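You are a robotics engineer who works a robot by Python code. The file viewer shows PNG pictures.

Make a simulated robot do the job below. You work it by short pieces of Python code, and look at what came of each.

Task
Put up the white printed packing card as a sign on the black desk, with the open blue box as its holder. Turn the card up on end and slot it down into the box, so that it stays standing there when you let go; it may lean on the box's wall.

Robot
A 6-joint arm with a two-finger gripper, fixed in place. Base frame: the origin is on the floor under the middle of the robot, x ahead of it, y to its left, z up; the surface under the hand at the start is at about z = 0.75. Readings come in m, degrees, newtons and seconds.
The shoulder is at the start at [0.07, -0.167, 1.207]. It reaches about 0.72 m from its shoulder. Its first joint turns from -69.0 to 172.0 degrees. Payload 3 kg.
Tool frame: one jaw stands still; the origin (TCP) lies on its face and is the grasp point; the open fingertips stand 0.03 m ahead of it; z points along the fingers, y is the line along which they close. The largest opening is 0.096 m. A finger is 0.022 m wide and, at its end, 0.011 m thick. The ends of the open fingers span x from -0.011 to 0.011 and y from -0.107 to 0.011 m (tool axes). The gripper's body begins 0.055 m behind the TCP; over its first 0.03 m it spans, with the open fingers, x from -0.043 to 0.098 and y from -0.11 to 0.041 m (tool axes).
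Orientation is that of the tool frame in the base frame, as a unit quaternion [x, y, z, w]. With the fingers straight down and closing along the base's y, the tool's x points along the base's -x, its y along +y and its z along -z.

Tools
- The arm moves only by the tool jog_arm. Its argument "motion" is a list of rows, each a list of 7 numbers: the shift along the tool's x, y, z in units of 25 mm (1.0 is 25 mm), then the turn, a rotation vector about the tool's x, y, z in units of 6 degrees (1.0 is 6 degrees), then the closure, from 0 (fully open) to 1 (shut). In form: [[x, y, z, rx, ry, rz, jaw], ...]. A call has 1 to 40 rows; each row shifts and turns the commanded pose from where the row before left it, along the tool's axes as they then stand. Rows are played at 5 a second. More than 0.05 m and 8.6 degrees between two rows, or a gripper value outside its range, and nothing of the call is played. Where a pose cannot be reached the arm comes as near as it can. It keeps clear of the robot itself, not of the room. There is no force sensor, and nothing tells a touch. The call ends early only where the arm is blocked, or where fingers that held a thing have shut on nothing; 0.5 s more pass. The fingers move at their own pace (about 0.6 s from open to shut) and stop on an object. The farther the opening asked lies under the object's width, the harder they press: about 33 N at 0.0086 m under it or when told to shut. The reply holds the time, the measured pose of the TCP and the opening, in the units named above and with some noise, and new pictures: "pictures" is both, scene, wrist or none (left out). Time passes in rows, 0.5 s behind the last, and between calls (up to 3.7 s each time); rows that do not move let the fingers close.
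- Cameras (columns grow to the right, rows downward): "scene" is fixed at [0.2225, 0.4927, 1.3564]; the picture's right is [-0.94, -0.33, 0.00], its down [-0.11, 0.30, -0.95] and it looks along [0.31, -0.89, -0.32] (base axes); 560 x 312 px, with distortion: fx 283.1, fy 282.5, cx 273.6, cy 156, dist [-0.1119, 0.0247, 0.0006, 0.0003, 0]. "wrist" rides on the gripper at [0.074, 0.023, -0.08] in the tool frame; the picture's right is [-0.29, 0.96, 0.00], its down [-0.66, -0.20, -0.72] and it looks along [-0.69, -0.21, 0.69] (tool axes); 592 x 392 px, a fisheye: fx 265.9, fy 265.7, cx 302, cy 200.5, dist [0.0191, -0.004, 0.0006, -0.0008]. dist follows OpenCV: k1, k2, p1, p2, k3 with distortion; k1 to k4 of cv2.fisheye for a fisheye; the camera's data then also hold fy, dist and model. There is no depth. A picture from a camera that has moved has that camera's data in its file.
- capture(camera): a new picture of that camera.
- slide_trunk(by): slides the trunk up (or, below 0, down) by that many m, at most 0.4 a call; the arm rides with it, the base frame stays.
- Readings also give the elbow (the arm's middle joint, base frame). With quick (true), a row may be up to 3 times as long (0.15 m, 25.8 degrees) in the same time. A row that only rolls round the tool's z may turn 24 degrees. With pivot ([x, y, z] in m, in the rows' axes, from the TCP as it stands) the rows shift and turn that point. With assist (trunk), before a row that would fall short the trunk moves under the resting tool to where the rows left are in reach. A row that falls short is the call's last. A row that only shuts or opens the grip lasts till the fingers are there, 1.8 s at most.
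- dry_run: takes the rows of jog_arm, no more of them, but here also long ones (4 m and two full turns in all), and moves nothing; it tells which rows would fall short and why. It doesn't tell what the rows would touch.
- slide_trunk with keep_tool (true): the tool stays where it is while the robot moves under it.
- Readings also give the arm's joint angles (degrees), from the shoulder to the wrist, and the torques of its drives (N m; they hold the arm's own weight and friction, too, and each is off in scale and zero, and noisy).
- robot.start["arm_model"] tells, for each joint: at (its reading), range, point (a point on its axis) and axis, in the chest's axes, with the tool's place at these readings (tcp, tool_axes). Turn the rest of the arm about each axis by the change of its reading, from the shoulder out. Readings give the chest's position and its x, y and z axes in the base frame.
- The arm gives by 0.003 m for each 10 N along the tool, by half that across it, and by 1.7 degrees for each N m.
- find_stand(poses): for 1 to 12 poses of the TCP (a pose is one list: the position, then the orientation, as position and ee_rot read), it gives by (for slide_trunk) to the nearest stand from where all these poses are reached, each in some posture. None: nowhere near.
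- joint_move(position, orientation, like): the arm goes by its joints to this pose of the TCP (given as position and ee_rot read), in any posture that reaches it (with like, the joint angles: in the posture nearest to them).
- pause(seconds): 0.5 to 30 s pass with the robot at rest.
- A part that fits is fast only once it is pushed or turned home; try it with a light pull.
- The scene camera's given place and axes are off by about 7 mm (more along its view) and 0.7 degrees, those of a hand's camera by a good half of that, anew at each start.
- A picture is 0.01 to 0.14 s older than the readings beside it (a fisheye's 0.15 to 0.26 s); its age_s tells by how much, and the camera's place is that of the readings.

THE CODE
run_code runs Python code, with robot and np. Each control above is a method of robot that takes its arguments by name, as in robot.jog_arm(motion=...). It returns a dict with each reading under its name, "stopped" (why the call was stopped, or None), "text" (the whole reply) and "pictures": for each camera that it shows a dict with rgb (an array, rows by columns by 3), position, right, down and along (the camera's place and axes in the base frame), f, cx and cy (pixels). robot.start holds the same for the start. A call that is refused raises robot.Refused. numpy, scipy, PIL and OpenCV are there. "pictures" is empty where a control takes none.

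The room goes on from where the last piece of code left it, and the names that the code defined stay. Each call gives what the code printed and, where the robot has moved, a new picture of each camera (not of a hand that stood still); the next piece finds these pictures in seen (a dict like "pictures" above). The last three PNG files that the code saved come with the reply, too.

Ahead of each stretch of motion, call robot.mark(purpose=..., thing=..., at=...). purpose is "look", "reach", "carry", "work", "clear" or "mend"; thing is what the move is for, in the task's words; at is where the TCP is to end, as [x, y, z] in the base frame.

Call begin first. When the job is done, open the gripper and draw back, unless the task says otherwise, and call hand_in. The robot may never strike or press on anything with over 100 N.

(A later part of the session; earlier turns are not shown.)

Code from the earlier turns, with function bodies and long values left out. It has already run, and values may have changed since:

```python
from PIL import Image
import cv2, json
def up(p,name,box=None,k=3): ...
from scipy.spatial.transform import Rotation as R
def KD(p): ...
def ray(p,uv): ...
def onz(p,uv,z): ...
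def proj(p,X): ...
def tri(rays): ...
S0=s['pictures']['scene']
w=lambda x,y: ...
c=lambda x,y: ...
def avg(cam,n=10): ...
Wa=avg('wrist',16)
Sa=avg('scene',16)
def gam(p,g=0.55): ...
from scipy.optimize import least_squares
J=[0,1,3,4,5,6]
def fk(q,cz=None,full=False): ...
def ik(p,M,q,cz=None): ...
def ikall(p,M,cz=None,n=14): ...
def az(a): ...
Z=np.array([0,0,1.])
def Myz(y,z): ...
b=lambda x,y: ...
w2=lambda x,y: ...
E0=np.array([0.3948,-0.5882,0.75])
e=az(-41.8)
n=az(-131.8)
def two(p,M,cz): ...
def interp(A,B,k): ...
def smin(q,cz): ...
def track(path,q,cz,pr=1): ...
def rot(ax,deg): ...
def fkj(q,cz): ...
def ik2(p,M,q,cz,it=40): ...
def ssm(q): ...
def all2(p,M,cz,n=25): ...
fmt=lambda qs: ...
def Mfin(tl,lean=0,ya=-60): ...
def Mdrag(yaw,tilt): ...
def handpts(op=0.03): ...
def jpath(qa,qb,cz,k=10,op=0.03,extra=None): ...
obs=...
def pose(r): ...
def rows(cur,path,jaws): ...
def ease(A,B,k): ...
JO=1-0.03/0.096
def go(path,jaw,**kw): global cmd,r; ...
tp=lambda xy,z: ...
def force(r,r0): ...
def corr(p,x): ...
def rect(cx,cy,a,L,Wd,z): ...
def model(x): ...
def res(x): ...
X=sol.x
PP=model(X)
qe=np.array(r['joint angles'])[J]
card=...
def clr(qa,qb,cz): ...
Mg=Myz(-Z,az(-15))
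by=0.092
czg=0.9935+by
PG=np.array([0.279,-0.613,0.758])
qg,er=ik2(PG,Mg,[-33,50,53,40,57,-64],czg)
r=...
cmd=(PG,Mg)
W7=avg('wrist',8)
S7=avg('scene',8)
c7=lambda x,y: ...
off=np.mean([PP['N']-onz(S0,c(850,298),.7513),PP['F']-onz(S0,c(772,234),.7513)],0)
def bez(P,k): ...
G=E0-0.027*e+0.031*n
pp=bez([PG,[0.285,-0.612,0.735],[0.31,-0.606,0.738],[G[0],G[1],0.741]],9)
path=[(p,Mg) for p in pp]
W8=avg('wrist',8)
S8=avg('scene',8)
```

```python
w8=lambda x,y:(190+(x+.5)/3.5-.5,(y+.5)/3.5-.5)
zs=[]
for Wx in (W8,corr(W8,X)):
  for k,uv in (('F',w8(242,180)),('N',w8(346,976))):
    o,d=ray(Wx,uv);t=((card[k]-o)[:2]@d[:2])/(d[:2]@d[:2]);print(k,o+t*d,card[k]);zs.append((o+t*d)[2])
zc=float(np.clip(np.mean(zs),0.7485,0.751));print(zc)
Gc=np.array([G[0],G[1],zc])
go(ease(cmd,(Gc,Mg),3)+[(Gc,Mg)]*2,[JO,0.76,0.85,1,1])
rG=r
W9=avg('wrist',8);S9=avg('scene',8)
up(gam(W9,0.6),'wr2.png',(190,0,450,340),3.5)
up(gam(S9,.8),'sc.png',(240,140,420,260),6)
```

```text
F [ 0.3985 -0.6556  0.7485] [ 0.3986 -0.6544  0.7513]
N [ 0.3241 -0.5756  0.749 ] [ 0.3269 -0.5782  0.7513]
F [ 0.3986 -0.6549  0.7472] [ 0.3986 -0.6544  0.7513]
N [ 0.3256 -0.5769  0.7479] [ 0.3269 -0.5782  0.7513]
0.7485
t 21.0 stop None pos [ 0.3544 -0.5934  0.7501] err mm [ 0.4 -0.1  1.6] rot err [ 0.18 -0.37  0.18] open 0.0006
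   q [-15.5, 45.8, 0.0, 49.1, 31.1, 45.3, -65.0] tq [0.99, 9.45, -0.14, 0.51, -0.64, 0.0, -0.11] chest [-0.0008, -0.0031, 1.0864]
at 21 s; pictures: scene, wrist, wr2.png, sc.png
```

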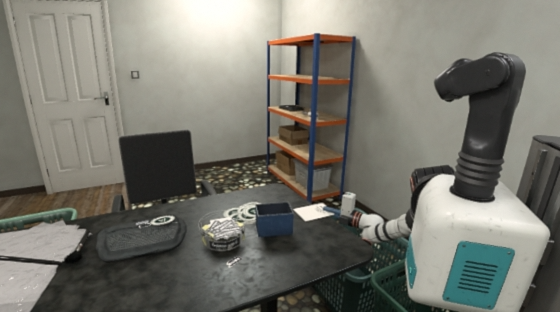

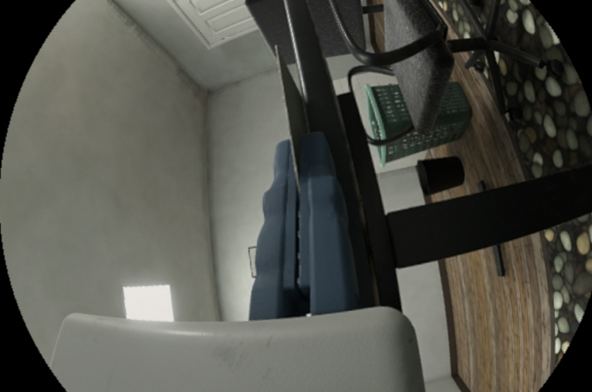

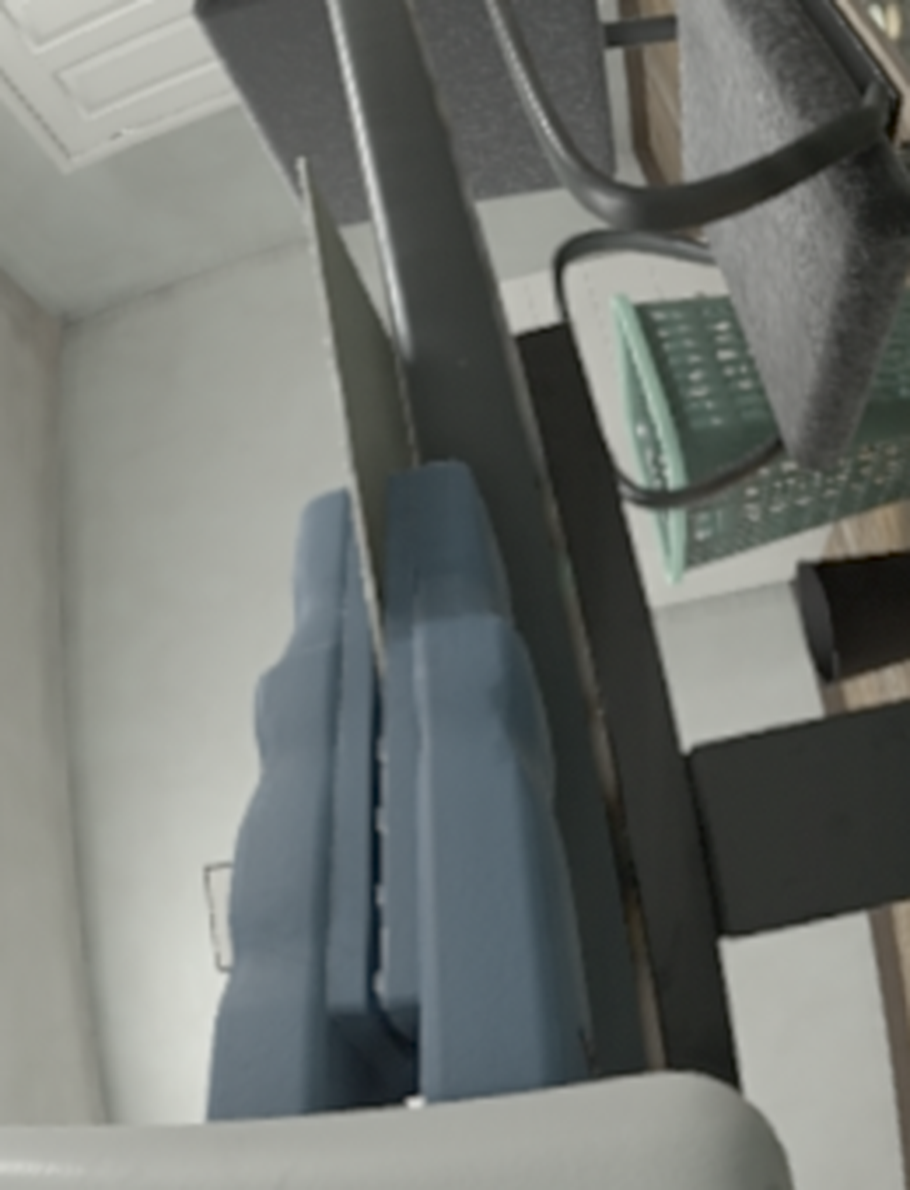

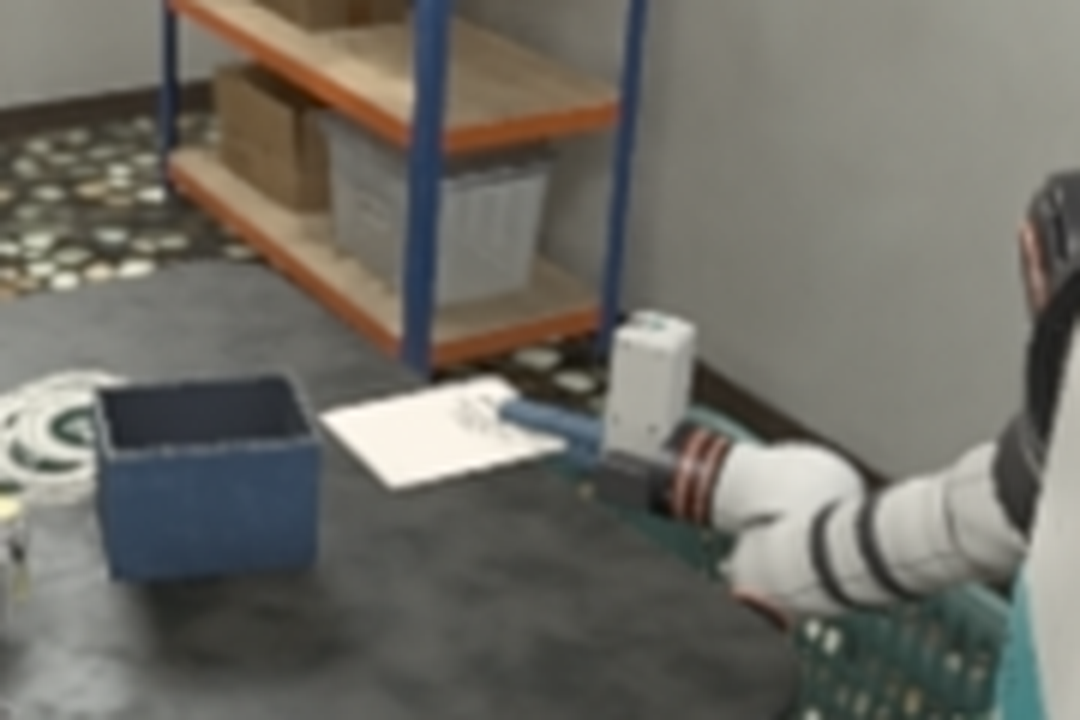

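```python
pG,MG=pose(rG)
CT={k:MG.T@(v-pG) for k,v in card.items()}
for k in CT: CT[k][1]=-0.0003
print(CT)
def cardframe(CT):
    dn=(CT['NI']+CT['FI']-CT['N']-CT['F']);dn/=np.linalg.norm(dn);y=np.array([0,1.,0])
    return (CT['NI']+CT['FI'])/2,np.stack([np.cross(y,dn),y,dn],1)
BOXAZ=29.6
def place(gap,z,lean,along=0):
    u=az(BOXAZ);v=az(BOXAZ+90);bm,Cf=cardframe(CT)
    Cw=rot(u,lean)@np.stack([u,-v,-Z],1);M=Cw@Cf.T
    P=BCm+v*(0.0025+gap)+u*along;P[2]=z
    return P-M@bm,M
BCm=(PP['B']+PP['C'])/2
H=place(0.013,0.862,0);print(H, place(0.013,0.754,8)[0])
cz=1.0855;qs=np.array(rG['joint angles'])[J]
qs,_=ik2(*cmd,qs,cz);qH,er=ik2(*H,[40,61,56,-86,78,-58],cz);print(fmt([qs,qH]),er)
ks=['N','F','FI','NI'];CE=np.array([CT[ks[i]]+(CT[ks[(i+1)%4]]-CT[ks[i]])*t for i in range(4) for t in np.linspace(0,1,6)[:-1]])
Bc=np.array([0.5328,-0.3818,0.795]);Bm=np.stack([az(BOXAZ),az(BOXAZ+90),Z],1);Bh=np.array([.064,.0435,.045])
def dbox(P):
    d=np.abs((P-Bc)@Bm)-Bh;return np.linalg.norm(np.maximum(d,0),axis=1)+np.minimum(d.max(1),0)
from math import comb
HP=handpts(0)
def qpath(x,ts):
    P=[qs,*x.reshape(-1,6),qH];m=len(P)-1
    return [sum(comb(m,i)*t**i*(1-t)**(m-i)*P[i] for i in range(m+1)) for t in ts]
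TS=np.linspace(0,1,25)
def cost(x,show=False):
    o=[];prev=None
    for t,q in zip(TS,qpath(x,TS)):
        p,M,Jm,ps=fkj(q,cz);Cw=p+CE@M.T;Hw=p+HP@M.T
        sm=np.sign(np.linalg.det(Jm))*np.linalg.svd(Jm,compute_uv=False)[-1]
        cd=Cw[:,2].min()-0.7485;cb=dbox(Cw).min();hd=np.hypot(np.maximum((Hw-E0)@n,0),np.maximum(Hw[:,2]-.75,0)).min()
        o+=[20*max(0,min(0.035,0.3*t)-cd),20*max(0,min(0.035,0.021+0.1*(1-t))-cb),40*max(0,0.018-sm),20*max(0,min(0.035,0.007+0.15*t)-hd)]
        if prev: o+=[*(3*(p-prev[0])),*(0.4*cv2.Rodrigues(M@prev[1].T)[0].ravel()),*((q-prev[2])*0.002)]
        prev=(p,M,q)
        if show: print('%.2f'%t,p.round(3),q.round(),'sm %.3f desk %.3f box %.3f hand %.3f'%(sm,cd,cb,hd),'wrist',ps[4].round(2),'out %.3f'%((ps[4]-E0)@n))
    return np.array(o)
x0=np.concatenate([qs+(qH-qs)*t for t in (.2,.4,.6,.8)])
so=least_squares(cost,x0,max_nfev=60);cost(so.x,True);
```

```text
{'N': array([-0.0077, -0.0003, -0.0305]), 'F': array([ 0.0476, -0.0003,  0.0584]), 'FI': array([-0.0778, -0.0003,  0.1377]), 'NI': array([-0.1338, -0.0003,  0.0486])}
(array([ 0.527 , -0.4175,  1.0012]), array([[ 0.4632,  0.4939,  0.7358],
       [ 0.2631, -0.8695,  0.418 ],
       [ 0.8463,  0.    , -0.5327]])) [ 0.5365 -0.4343  0.8918]
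[-14, 46, 47, 29, 46, -64]0.020 [37, 61, 58, -84, 75, -57]0.044 0.0009171896943177036
0.00 [ 0.354 -0.593  0.748] [-14.  46.  47.  29.  46. -64.] sm 0.020 desk 0.000 box 0.064 hand 0.008 wrist [ 0.17 -0.54  0.75] out 0.117
0.04 [ 0.36  -0.606  0.765] [-13.  48.  45.  25.  46. -58.] sm 0.019 desk 0.015 box 0.068 hand 0.013 wrist [ 0.18 -0.56  0.77] out 0.126
0.08 [ 0.366 -0.609  0.784] [-13.  50.  44.  23.  48. -53.] sm 0.018 desk 0.034 box 0.067 hand 0.025 wrist [ 0.18 -0.57  0.78] out 0.132
0.12 [ 0.371 -0.605  0.803] [-13.  52.  44.  21.  51. -50.] sm 0.018 desk 0.054 box 0.062 hand 0.026 wrist [ 0.18 -0.58  0.8 ] out 0.136
0.17 [ 0.376 -0.596  0.822] [-14.  54.  45.  20.  54. -48.] sm 0.018 desk 0.072 box 0.051 hand 0.033 wrist [ 0.19 -0.59  0.81] out 0.137
0.21 [ 0.38  -0.586  0.839] [-15.  56.  46.  19.  58. -48.] sm 0.019 desk 0.088 box 0.038 hand 0.043 wrist [ 0.19 -0.59  0.82] out 0.137
0.25 [ 0.383 -0.575  0.854] [-15.  57.  47.  18.  61. -49.] sm 0.019 desk 0.102 box 0.035 hand 0.054 wrist [ 0.2  -0.59  0.83] out 0.136
0.29 [ 0.387 -0.565  0.869] [-15.  58.  48.  17.  64. -50.] sm 0.019 desk 0.112 box 0.038 hand 0.065 wrist [ 0.2  -0.59  0.84] out 0.133
0.33 [ 0.391 -0.556  0.881] [-15.  59.  49.  16.  66. -51.] sm 0.019 desk 0.118 box 0.045 hand 0.075 wrist [ 0.21 -0.6   0.85] out 0.130
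0.38 [ 0.397 -0.548  0.893] [-14.  60.  49.  13.  67. -53.] sm 0.019 desk 0.121 box 0.048 hand 0.084 wrist [ 0.22 -0.6   0.86] out 0.126
0.42 [ 0.405 -0.542  0.905] [-12.  61.  49.  11.  68. -54.] sm 0.018 desk 0.122 box 0.047 hand 0.092 wrist [ 0.23 -0.6   0.87] out 0.121
0.46 [ 0.414 -0.535  0.916] [-10.  62.  49.   7.  68. -55.] sm 0.018 desk 0.123 box 0.046 hand 0.101 wrist [ 0.24 -0.6   0.89] out 0.114
0.50 [ 0.425 -0.529  0.927] [ -7.  63.  48.   2.  68. -56.] sm 0.018 desk 0.123 box 0.042 hand 0.111 wrist [ 0.25 -0.6   0.91] out 0.106
0.54 [ 0.437 -0.521  0.938] [ -4.  64.  48.  -4.  68. -55.] sm 0.018 desk 0.123 box 0.040 hand 0.124 wrist [ 0.26 -0.6   0.92] out 0.096
0.58 [ 0.449 -0.513  0.95 ] [  0.  65.  48. -11.  67. -55.] sm 0.018 desk 0.124 box 0.037 hand 0.140 wrist [ 0.28 -0.6   0.95] out 0.084
0.62 [ 0.461 -0.503  0.961] [  4.  66.  48. -18.  67. -53.] sm 0.019 desk 0.125 box 0.035 hand 0.155 wrist [ 0.29 -0.59  0.97] out 0.071
0.67 [ 0.473 -0.492  0.973] [  9.  66.  49. -27.  67. -51.] sm 0.021 desk 0.126 box 0.035 hand 0.169 wrist [ 0.31 -0.59  0.99] out 0.055
0.71 [ 0.483 -0.48   0.983] [ 13.  67.  50. -36.  67. -48.] sm 0.023 desk 0.127 box 0.036 hand 0.184 wrist [ 0.32 -0.58  1.02] out 0.039
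0.75 [ 0.491 -0.468  0.991] [ 17.  67.  52. -45.  68. -46.] sm 0.025 desk 0.128 box 0.036 hand 0.199 wrist [ 0.33 -0.56  1.04] out 0.022
0.79 [ 0.497 -0.456  0.998] [ 21.  68.  54. -54.  69. -43.] sm 0.027 desk 0.127 box 0.036 hand 0.212 wrist [ 0.35 -0.55  1.06] out 0.005
0.83 [ 0.502 -0.446  1.002] [ 25.  67.  56. -63.  70. -41.] sm 0.030 desk 0.126 box 0.035 hand 0.223 wrist [ 0.35 -0.54  1.08] out -0.012
0.88 [ 0.507 -0.437  1.005] [ 29.  67.  58. -71.  72. -41.] sm 0.034 desk 0.125 box 0.033 hand 0.228 wrist [ 0.36 -0.52  1.1 ] out -0.028
0.92 [ 0.511 -0.43   1.006] [ 32.  66.  59. -77.  74. -43.] sm 0.037 desk 0.121 box 0.030 hand 0.229 wrist [ 0.37 -0.51  1.11] out -0.042
0.96 [ 0.517 -0.424  1.005] [ 35.  64.  60. -82.  75. -48.] sm 0.041 desk 0.117 box 0.025 hand 0.228 wrist [ 0.38 -0.5   1.11] out -0.054
1.00 [ 0.527 -0.417  1.001] [ 37.  61.  58. -84.  75. -57.] sm 0.044 desk 0.113 box 0.022 hand 0.226 wrist [ 0.39 -0.5   1.1 ] out -0.063
at 21 s; pictures: none, as the robot has not moved
```

```python
tt=np.linspace(0,1,301);Q=qpath(so.x,tt);PM=[fkj(q,cz)[:2] for q in Q]
ds=[np.hypot(np.linalg.norm(b_[0]-a_[0])/0.025,np.degrees(R.from_matrix(b_[1]@a_[1].T).magnitude())/8) for a_,b_ in zip(PM,PM[1:])]
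sa=np.r_[0,np.cumsum(ds)];k=24;ts=np.linspace(0,1,k+1)[1:];ts=0.5*ts+0.5*ts*ts*(3-2*ts)
path=[PM[min(300,np.searchsorted(sa,t*sa[-1]))] for t in ts];path=[(p,R.from_matrix(M).as_matrix()) for p,M in path];path[-1]=H
rw=np.array(rows(cmd,path,1));print(np.linalg.norm(rw[:,:3],axis=1).max()*25,np.linalg.norm(rw[:,3:6],axis=1).max()*6)
dr=robot.dry_run(motion=rw.tolist())['text'];print(dr)
if 'every row is in reach' in dr:
    robot.mark(purpose='carry',thing='white printed packing card',at=place(0.013,0.754,8)[0].round(3).tolist())
    go(path,1)
    W10=avg('wrist',10);S10=avg('scene',10)
    up(gam(W10,0.6),'wr2.png',(170,120,430,340),5)
    up(gam(S10,.9),'sc.png',(220,110,360,250),7)
```

```text
23.288936526491657 7.055416671526101
every row is in reach
t 26.3 stop None pos [ 0.527  -0.4186  1.002 ] err mm [ 0.  -1.1  0.8] rot err [ 0.31 -0.07  0.35] open 0.0006
   q [36.6, 61.1, 0.0, 59.0, -84.1, 75.0, -56.6] tq [10.39, 8.31, -0.36, 2.71, 1.31, -0.34, 0.28] chest [0.0004, -0.0033, 1.0868]
at 26 s; pictures: scene, wrist, wr2.png, sc.png
```

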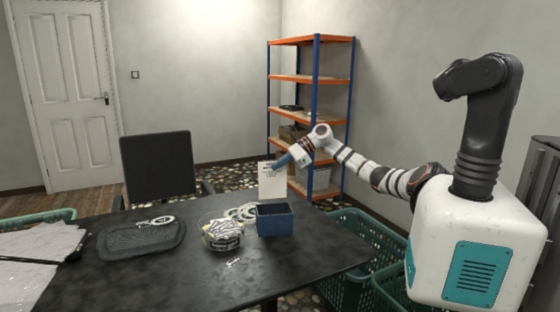

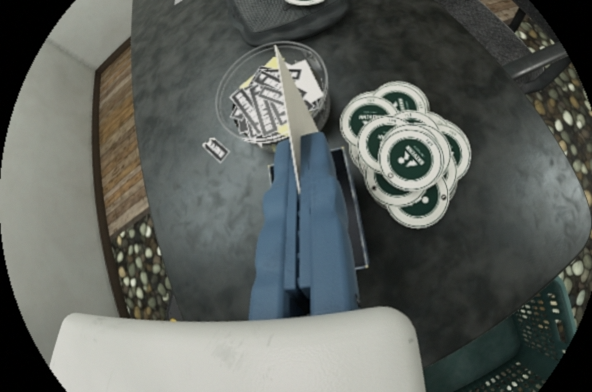

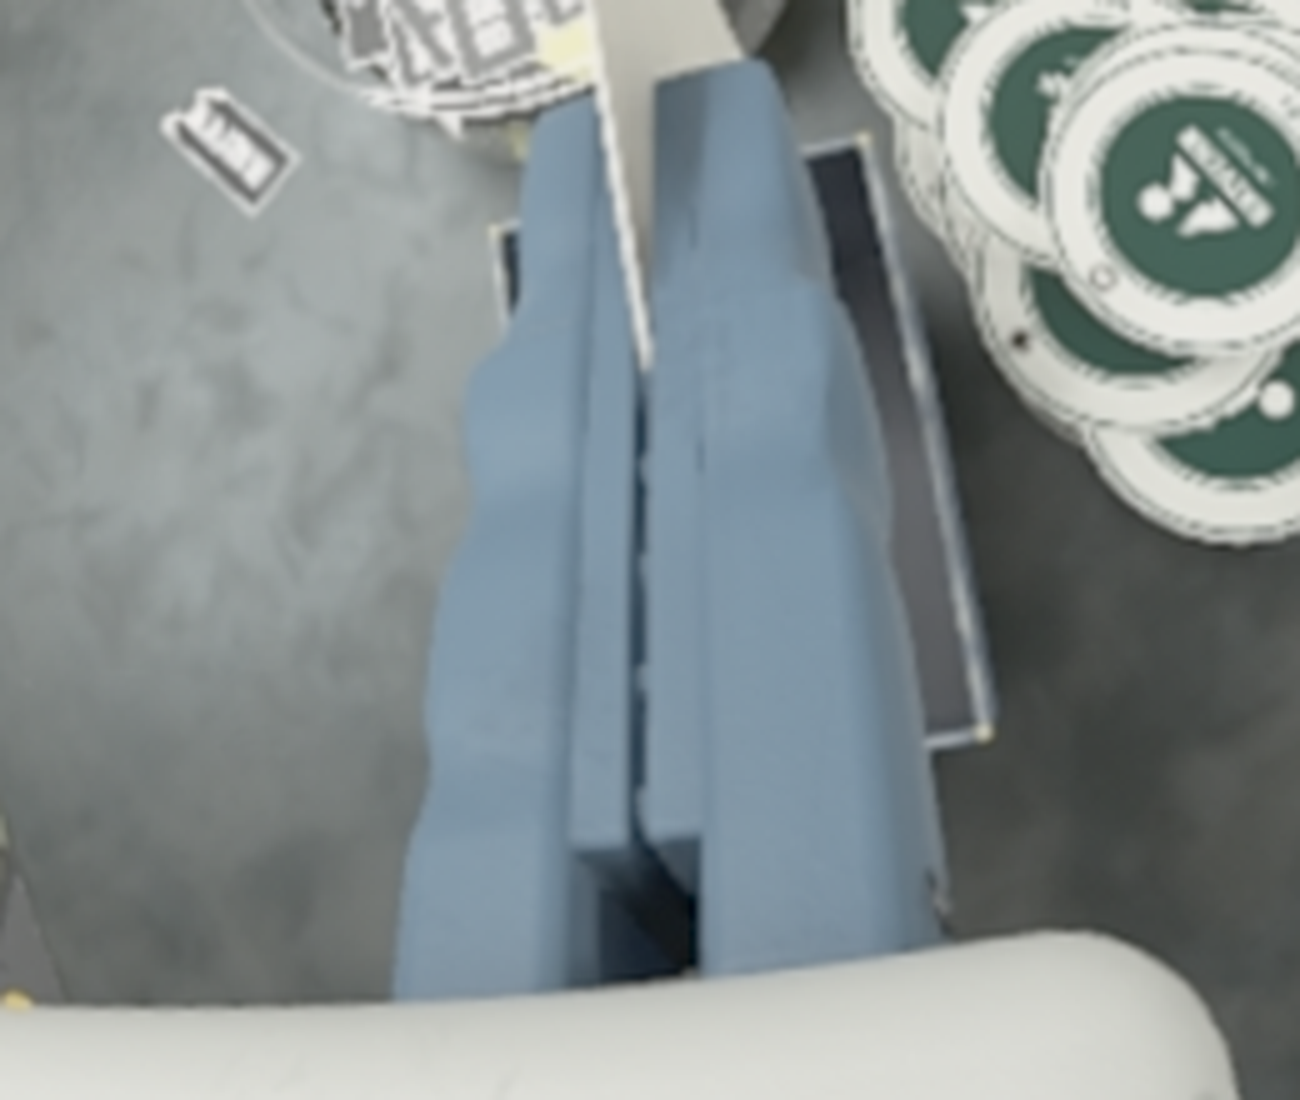

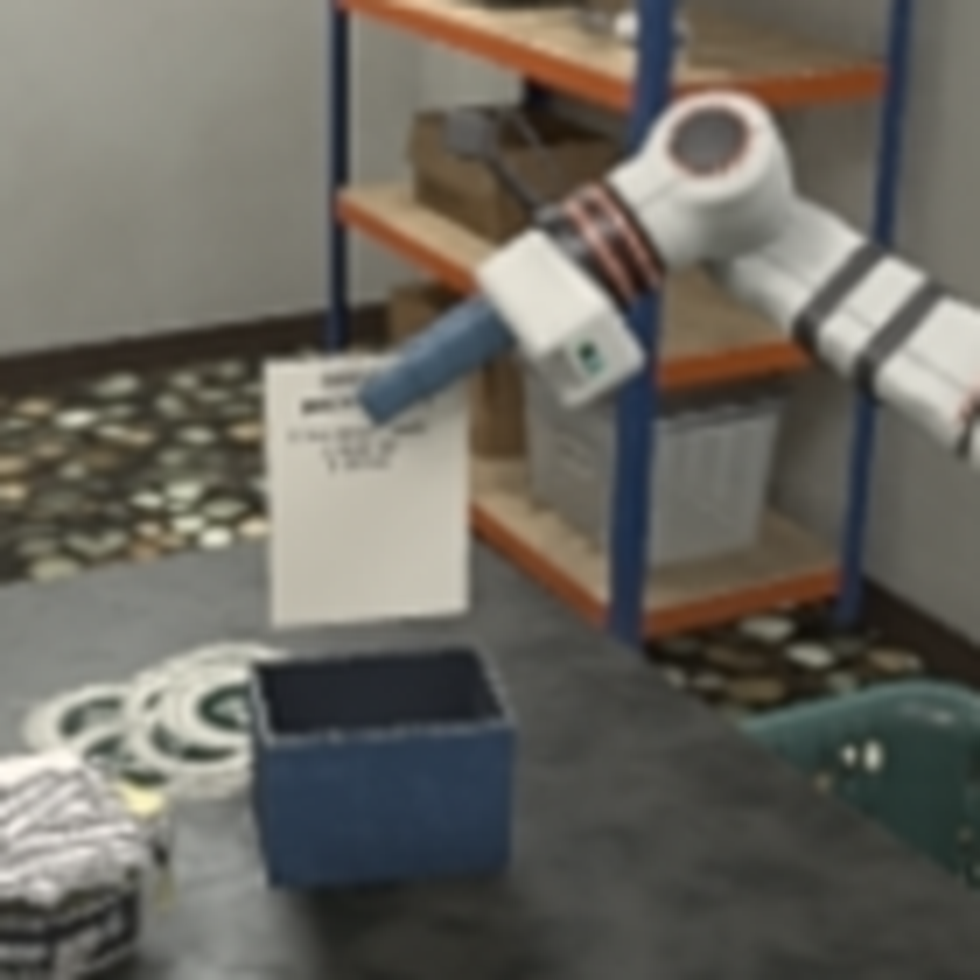

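```python
w10=lambda x,y:(170+(x+.5)/5-.5,120+(y+.5)/5-.5)
c10=lambda x,y:(220+(x+.5)/7-.5,110+(y+.5)/7-.5)
u=az(BOXAZ);v=az(BOXAZ+90)
bf=lambda P:np.array([(P-BCm)@u,(P-BCm)@v,P[2]])
for Wx in (W10,corr(W10,X)):
  for k,uv in (('B',w10(991,740)),('C',w10(868,132)),('D',w10(487,230))):print(k,bf(onz(Wx,uv,0.839)),bf(PP[k]))
obs['B'].append((W10,w10(991,740)));obs['C'].append((W10,w10(868,132)));obs['D'].append((W10,w10(487,230)))
sol=least_squares(res,X,x_scale='jac');X2=sol.x;P2=model(X2);print(X2[:9],X2[18:24],np.sqrt(np.mean(sol.fun**2)))
for k in 'ABCD':print(k,bf(P2[k]))
p,M=pose(r)
sc={'A':c10(516,722),'B':c10(480,645),'C':c10(249,662),'D':c10(264,740)}
offp=np.mean([np.array(sc[k])-proj(S10,P2[k])[0] for k in sc],0)
print('scene offs',[(np.array(sc[k])-proj(S10,P2[k])[0]).round(2) for k in sc])
for k,uv in (('F',c10(265,362)),('FI',c10(274,626)),('NI',c10(469,610))):
    o,d=ray(S10,np.array(uv)-offp);t=((p-o)@M[:,1])/(d@M[:,1]);print(k,'seen',bf(o+t*d),'model',bf(p+M@CT[k]))
im=cv2.resize(gam(W10,0.9)[30:290,230:400],None,fx=5,fy=5,interpolation=cv2.INTER_CUBIC)
Wc=corr(W10,X2)
for q in proj(Wc,p+CE@M.T): cv2.circle(im,(int((q[0]-230+.5)*5),int((q[1]-30+.5)*5)),3,(255,0,0),-1)
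Image.fromarray(im).save('wr2.png')
for a_ in (b(372,550),b(385,580),b(410,600),b(490,618),b(335,432),b(360,465),b(470,778),b(225,520)):print('heap/floor',bf(onz(corr(Wa,X2),a_,0.753)))
```

```text
B [-0.0692 -0.0024  0.839 ] [-0.0637  0.0003  0.8389]
C [ 0.0611 -0.0015  0.839 ] [ 0.0637 -0.0003  0.8389]
D [0.0596 0.0871 0.839 ] [0.0641 0.0865 0.8389]
B [-0.066  -0.0014  0.839 ] [-0.0637  0.0003  0.8389]
C [ 0.0629 -0.0011  0.839 ] [ 0.0637 -0.0003  0.8389]
D [0.0622 0.0868 0.839 ] [0.0641 0.0865 0.8389]
[ 0.4887 -0.2565  0.1889  0.1712 -0.7839  4.1626  0.1485  0.1051  0.7507] [ 0.5323 -0.3823 29.5585  0.1278  0.087   0.8381] 1.022476753553002
A [-0.0643  0.0867  0.8381]
B [-0.0644 -0.0003  0.8381]
C [ 0.0634 -0.0004  0.8381]
D [0.0635 0.0866 0.8381]
scene offs [array([0.94, 0.76]), array([1.13, 0.88]), array([0.86, 0.53]), array([0.16, 0.08])]
F seen [0.0525 0.0146 1.0168] model [0.0517 0.0149 1.0115]
FI seen [0.0508 0.0152 0.8671] model [0.0526 0.0155 0.8631]
NI seen [-0.0558  0.0146  0.8667] model [-0.0526  0.0149  0.8627]
heap/floor [0.0034 0.0191 0.753 ]
heap/floor [0.0107 0.017  0.753 ]
heap/floor [0.018  0.0183 0.753 ]
heap/floor [0.0331 0.0289 0.753 ]
heap/floor [-0.022   0.0294  0.753 ]
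heap/floor [-0.0131  0.0288  0.753 ]
heap/floor [0.062 0.003 0.753]
heap/floor [-0.0224  0.0007  0.753 ]
at 26 s; pictures: wr2.png
```

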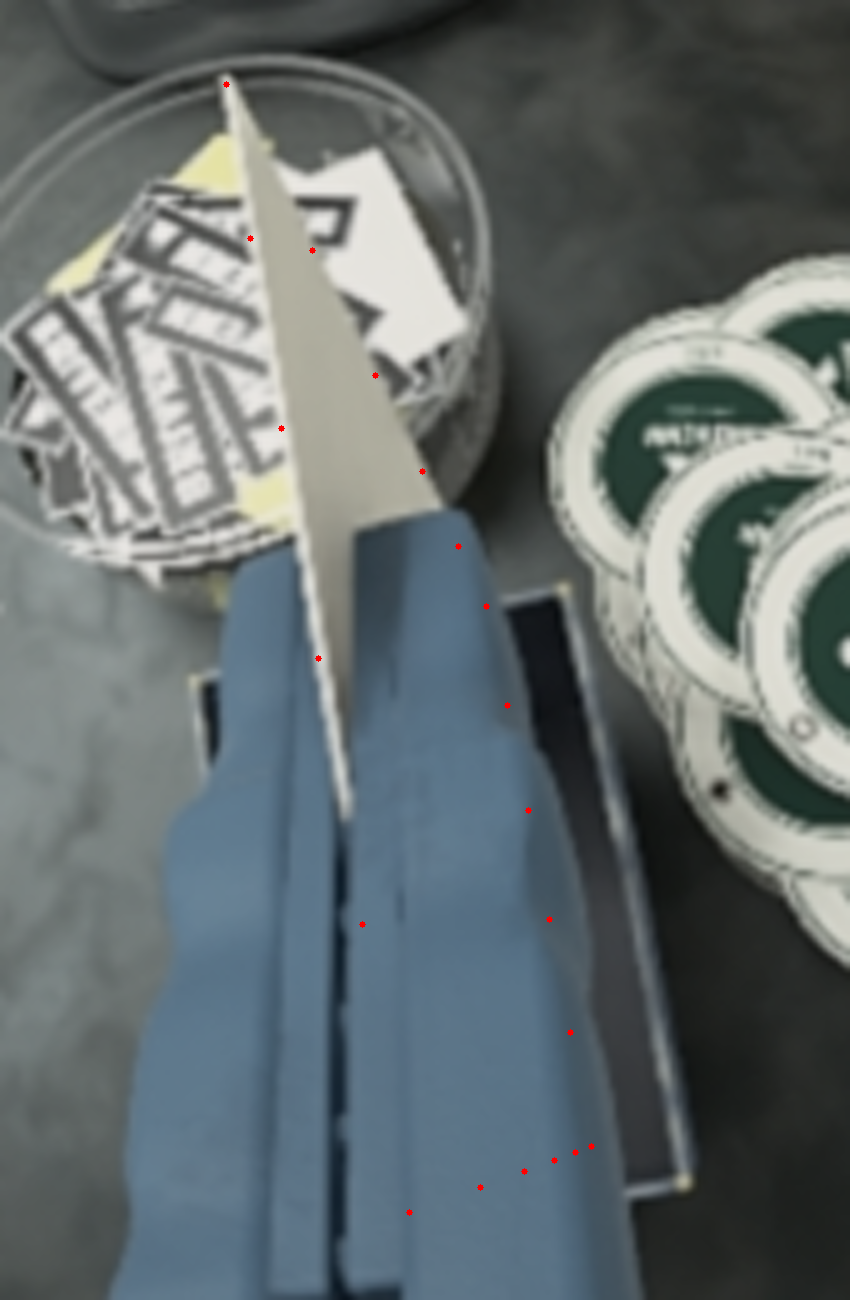

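```python
k=11;ts=np.linspace(0,1,k+1)[1:];ts=0.4*ts+0.6*ts*ts*(3-2*ts)
path=[place(0.013-0.0005*t,0.862+(0.757-0.862)*t,7*t) for t in ts]
dr=robot.dry_run(motion=rows(cmd,path,1))['text'];print(dr)
if 'every row is in reach' in dr:
    go(path,1);rfree=r
    p,M=pose(r)
    for k in CT:print(k,bf(p+M@CT[k]))
    W11=avg('wrist',8);S11=avg('scene',10)
    up(gam(W11,0.6),'wr2.png',(170,20,430,340),4)
    up(gam(S11,.9),'sc.png',(220,110,360,250),7)
```

```text
every row is in reach
t 29.4 stop None pos [ 0.5353 -0.4331  0.8962] err mm [-0.3 -0.4  1.1] rot err [0.06 0.13 0.09] open 0.0006
   q [34.6, 52.7, 0.0, 41.5, -82.7, 73.8, -71.1] tq [10.43, 9.41, -0.17, 3.35, 1.44, -0.02, 0.22] chest [0.0005, -0.0034, 1.0868]
N [-0.0528 -0.0035  0.906 ]
F [ 0.0519 -0.0032  0.9053]
FI [0.0519 0.0152 0.758 ]
NI [-0.0533  0.015   0.7582]
at 29 s; pictures: scene, wrist, wr2.png, sc.png
```

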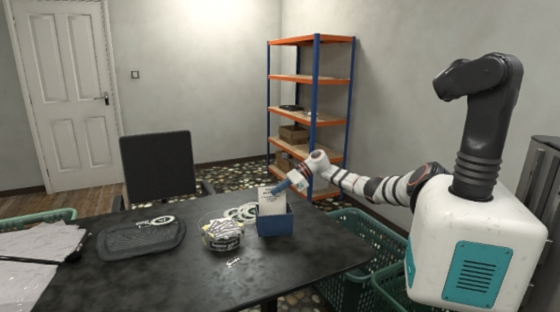

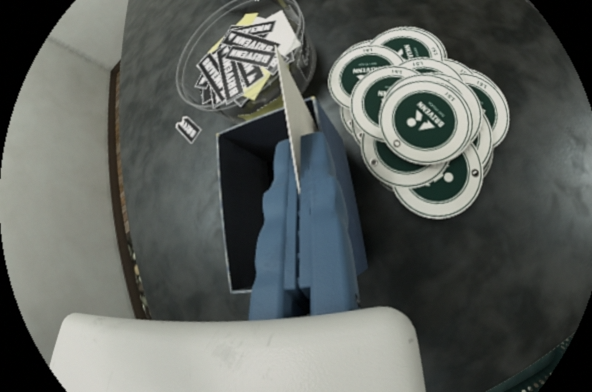

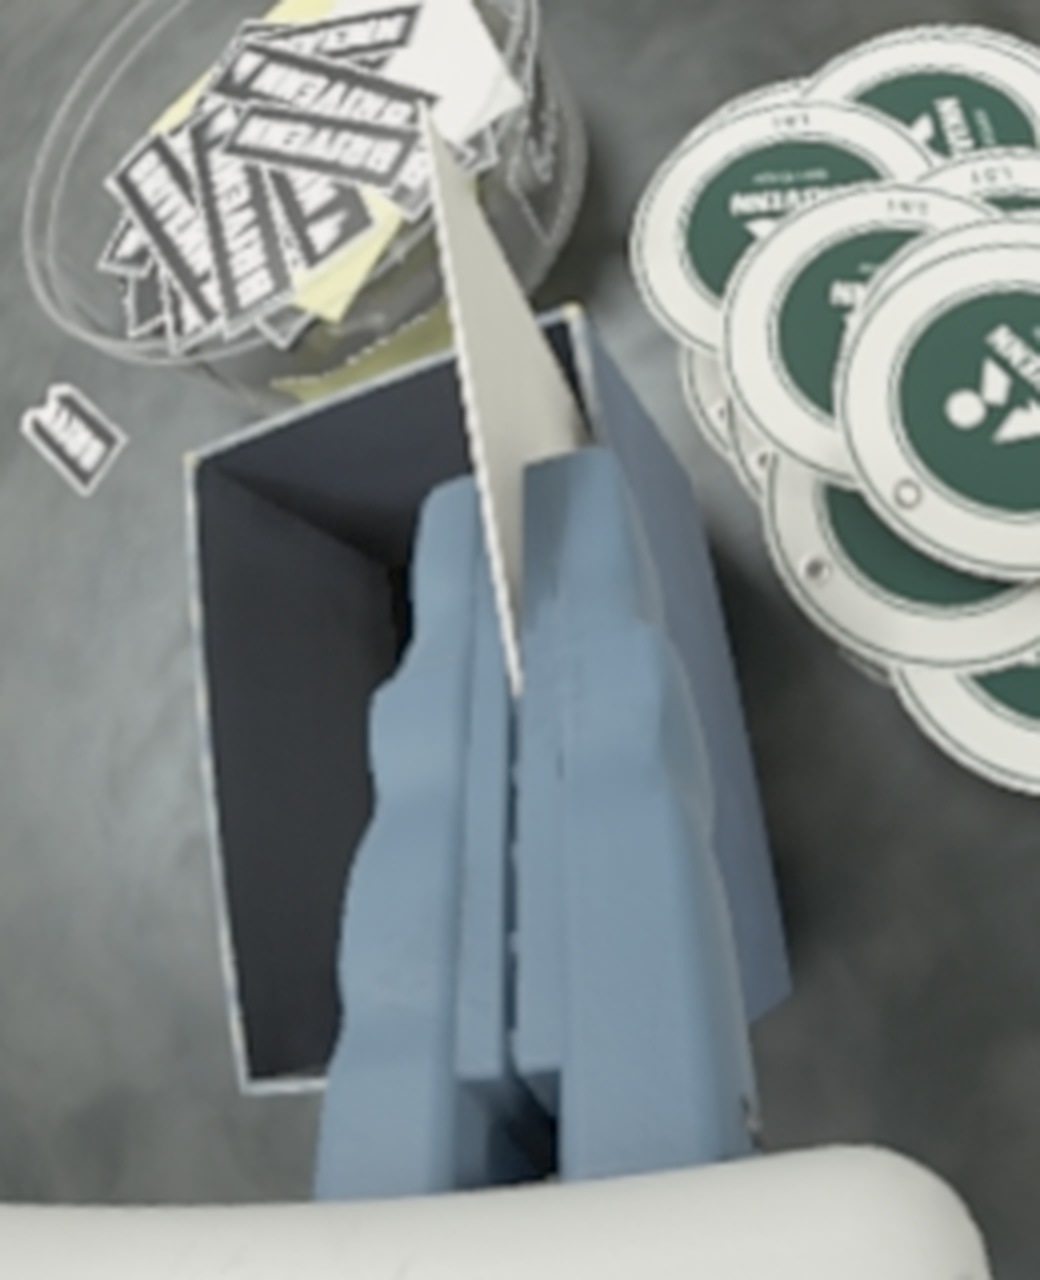

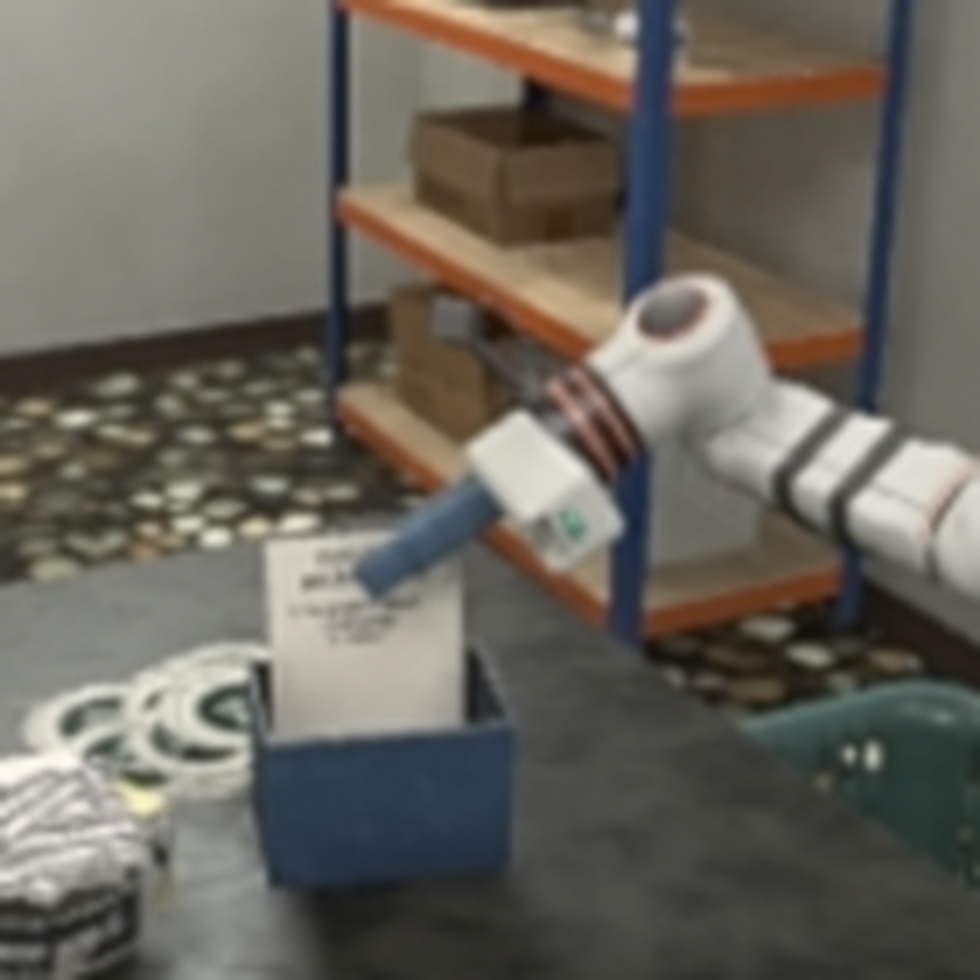

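```python
for z in (0.7525,0.7502,0.748):
    go([place(0.0125,z,7.3)],1);F=force(r,rfree);p,M=pose(r);print(z,'F',F,bf(p+M@CT['FI']),bf(p+M@CT['NI']))
    if F[2]>2: break
W12=avg('wrist',8)
up(np.hstack([gam(Wx,0.9)[30:210,255:345] for Wx in (W9,W10,W11,W12)]),'wr2.png',None,4.5)
```

```text
t 30.0 stop None pos [ 0.5358 -0.4331  0.8901] err mm [-0.1  0.2 -0.4] rot err [-0.28  0.06  0.21] open 0.0006
   q [34.7, 52.2, 0.0, 40.4, -82.7, 73.7, -72.3] tq [10.64, 9.0, 0.04, 3.81, 1.27, -0.11, 0.31] chest [0.0006, -0.0034, 1.0868]
0.7525 F [-1.16   -0.711  -0.0534] [0.052  0.015  0.7518] [-0.0531  0.0146  0.7522]
t 30.4 stop None pos [ 0.5355 -0.4335  0.8896] err mm [-0.4 -0.2  1.4] rot err [-0.11 -0.17  0.24] open 0.0006
   q [34.9, 52.1, 0.0, 39.8, -82.6, 73.7, -72.7] tq [9.19, 7.77, -0.2, 2.8, 0.8, 0.06, 0.21] chest [-0.0, -0.0033, 1.0869]
0.7502 F [-2.1223 -1.1729  3.7119] [0.0522 0.0149 0.7516] [-0.0529  0.0145  0.7515]
at 30 s; pictures: scene, wrist, wr2.png
```

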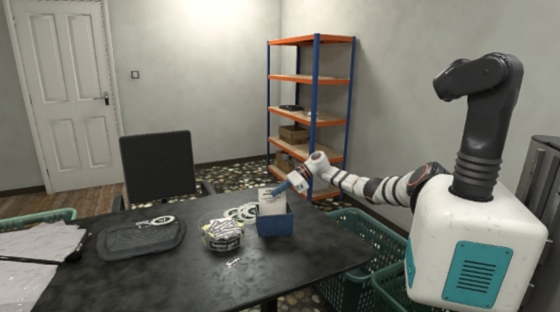

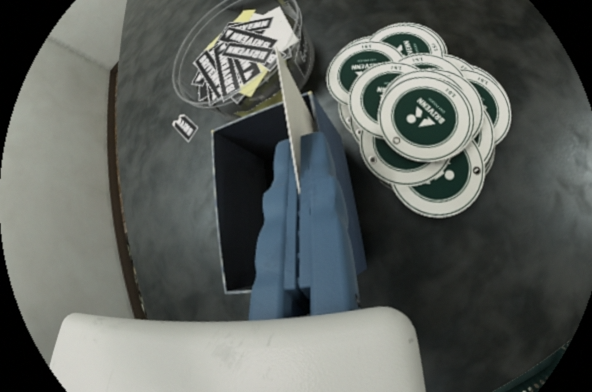

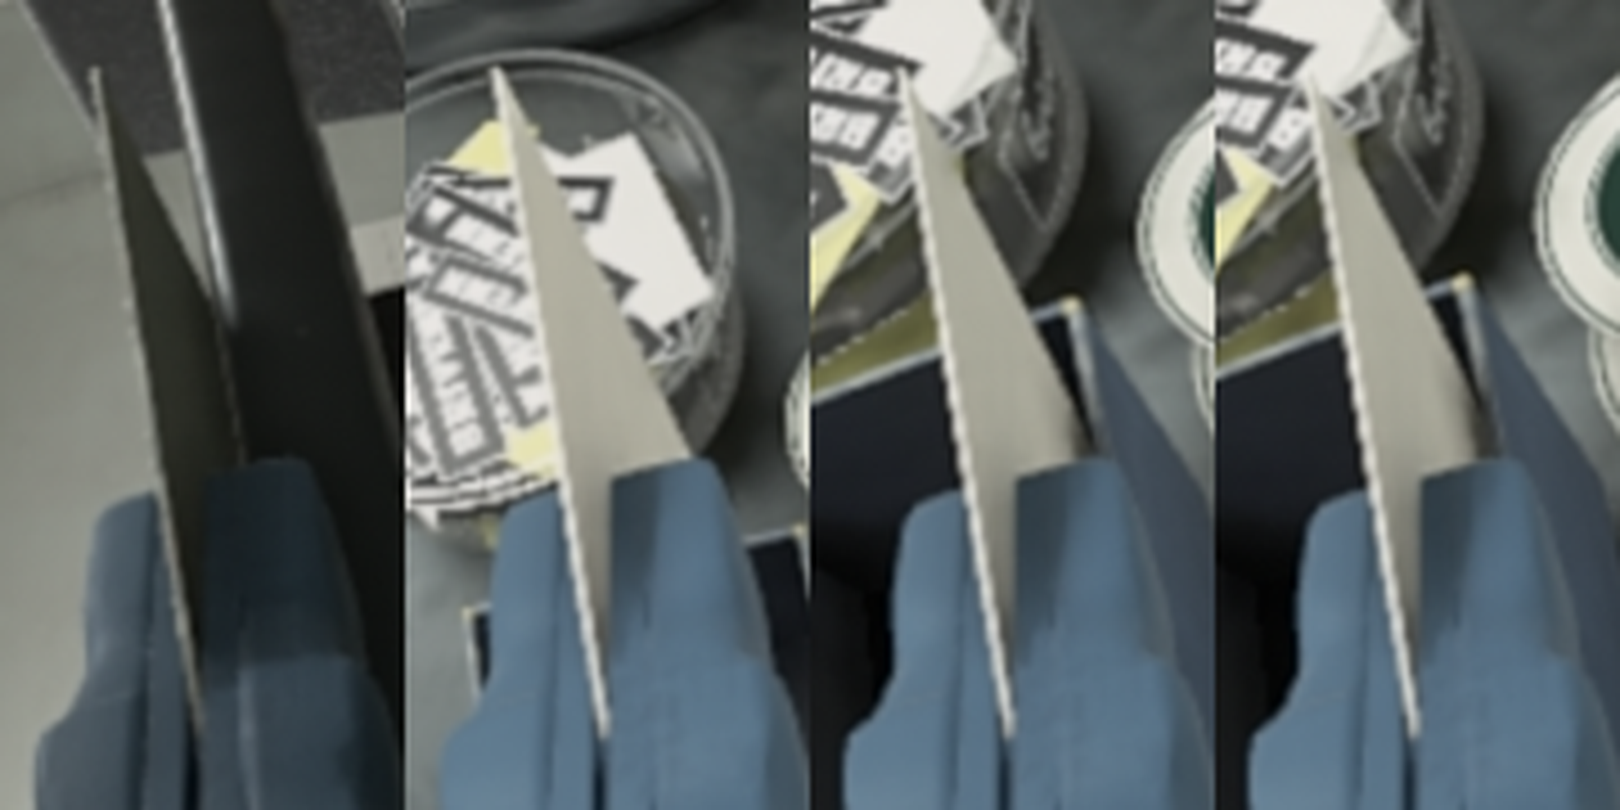

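```python
p0,M0=cmd;ty=M0[:,1];tz=M0[:,2]
p1=p0+0.012*ty+0.002*Z
pe=p0+0.02*ty-0.06*tz+0.07*Z
path=[(p0,M0),(p0,M0),(p0+0.002*ty,M0),(p0+0.006*ty,M0),(p1,M0)]+[(q,M0) for q in bez([p1,p1+0.008*ty+0.015*Z-0.015*tz,pe],7)]
jw=[0.85,0.7,0.55,0.4,0.25,0.1]+[0]*6
dr=robot.dry_run(motion=rows(cmd,path,jw))['text'];print(dr)
if 'every row is in reach' in dr:
    robot.mark(purpose='clear',thing='white printed packing card',at=pe.round(3).tolist())
    go(path,jw)
    W13=avg('wrist',8);S13=avg('scene',10)
    up(gam(W13,0.65),'wr2.png',(170,20,430,340),4)
    up(gam(S13,.9),'sc.png',(220,110,360,250),7)
```

```text
every row is in reach
t 34.9 stop None pos [ 0.5042 -0.4778  0.9889] err mm [0.6 1.3 1.5] rot err [ 0.16 -0.18 -0.02] open 0.0955
   q [46.6, 61.1, 0.0, 37.2, -85.5, 86.3, -67.3] tq [9.12, 7.84, -0.3, 3.34, 1.38, -0.16, 0.3] chest [0.0006, -0.0036, 1.0868]
at 35 s; pictures: scene, wrist, wr2.png, sc.png
```

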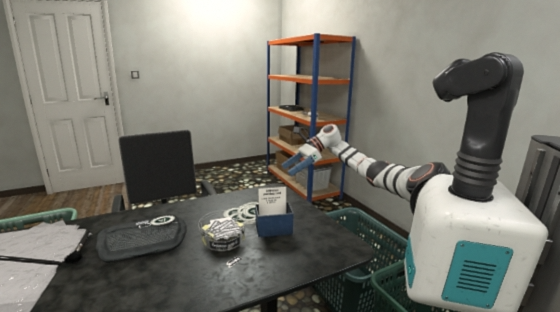

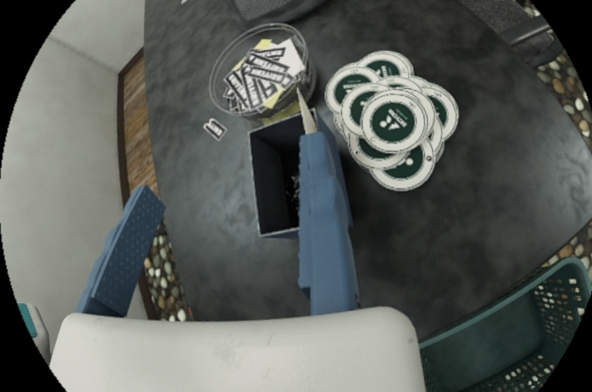

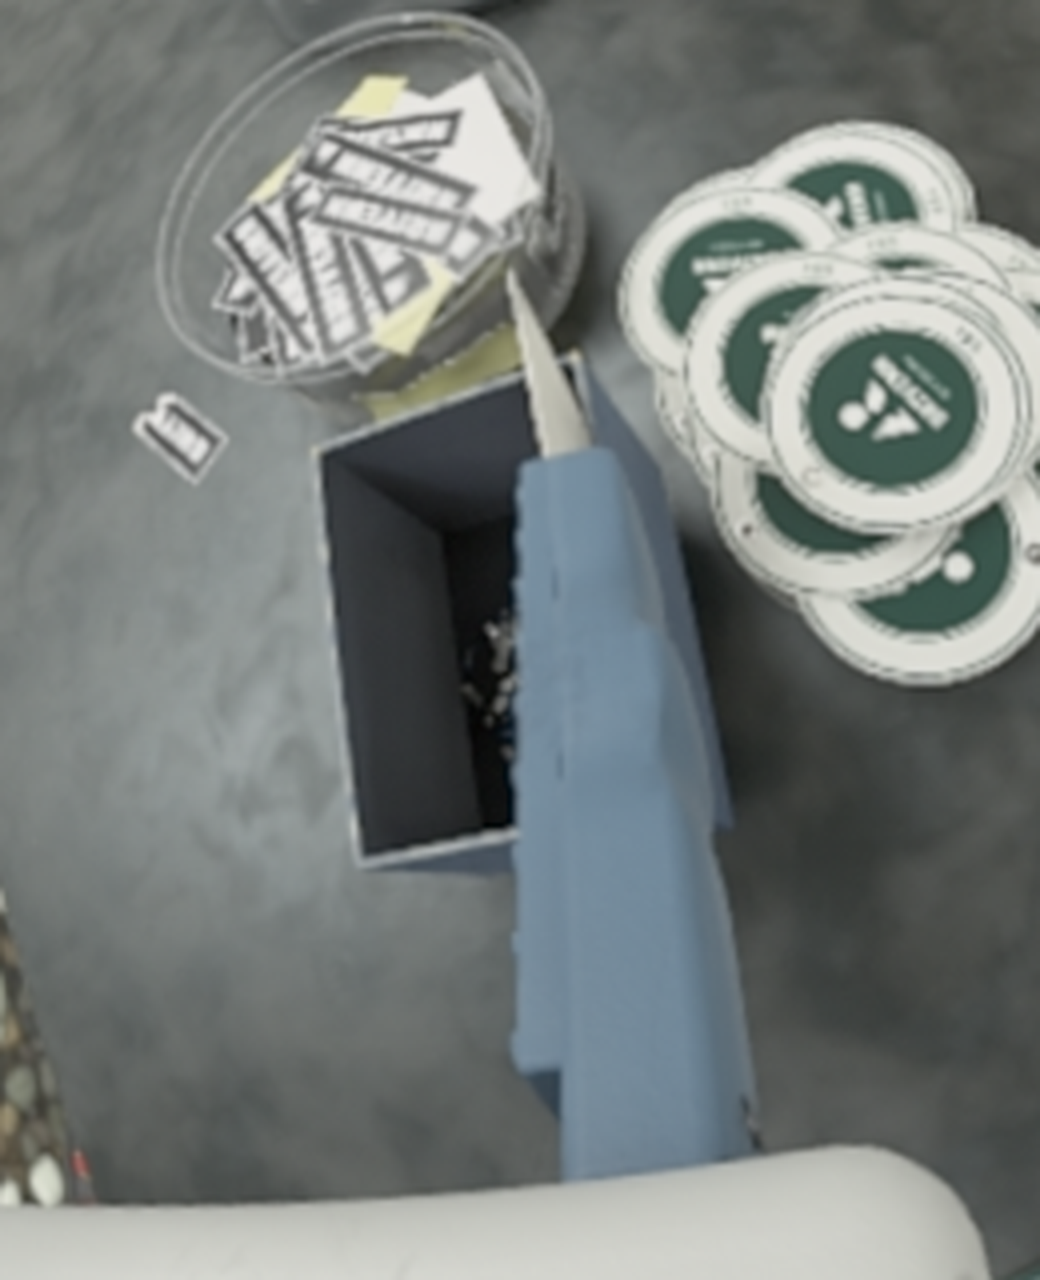

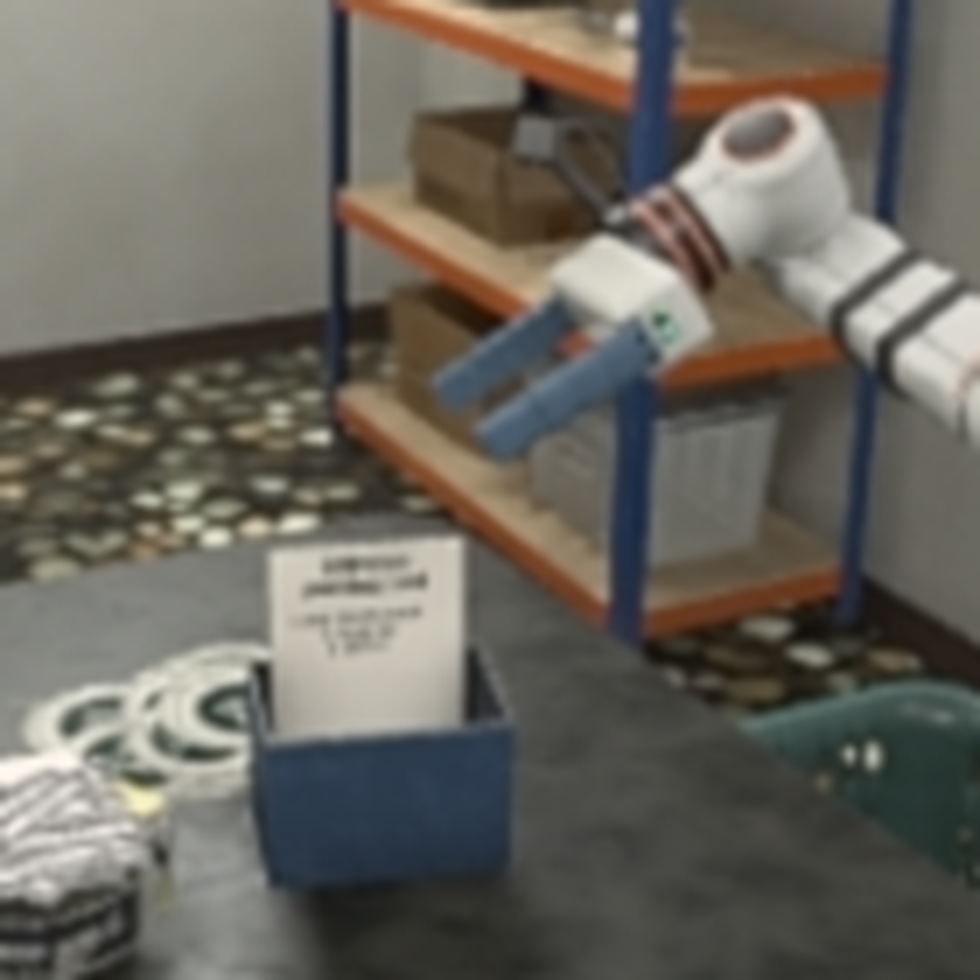

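```python
robot.pause(seconds=2)
S14=avg('scene',10)
print('change',np.abs(S14['rgbf']-S13['rgbf'])[182:240,250:298].max())
Fp,rs=tri([ray(corr(W13,X2),(170+507/4,20+272/4)),ray(S13,np.array(c10(269,550))-offp)])
f=bf(Fp);print(f,rs,'lean',np.degrees(np.arctan2(0.002-f[1],f[2]-0.838)))
up(np.vstack([Sa['rgb'][170:290,80:390],S14['rgb'][170:290,80:390]]),'sc.png',None,4)
```

```text
change 1.3000000000000043
[ 0.0488 -0.0052  0.9012] [np.float64(0.0016502631475201807), np.float64(0.0016502631475201238)] lean 6.4818639372285904
at 37 s; pictures: scene, wrist, sc.png
```

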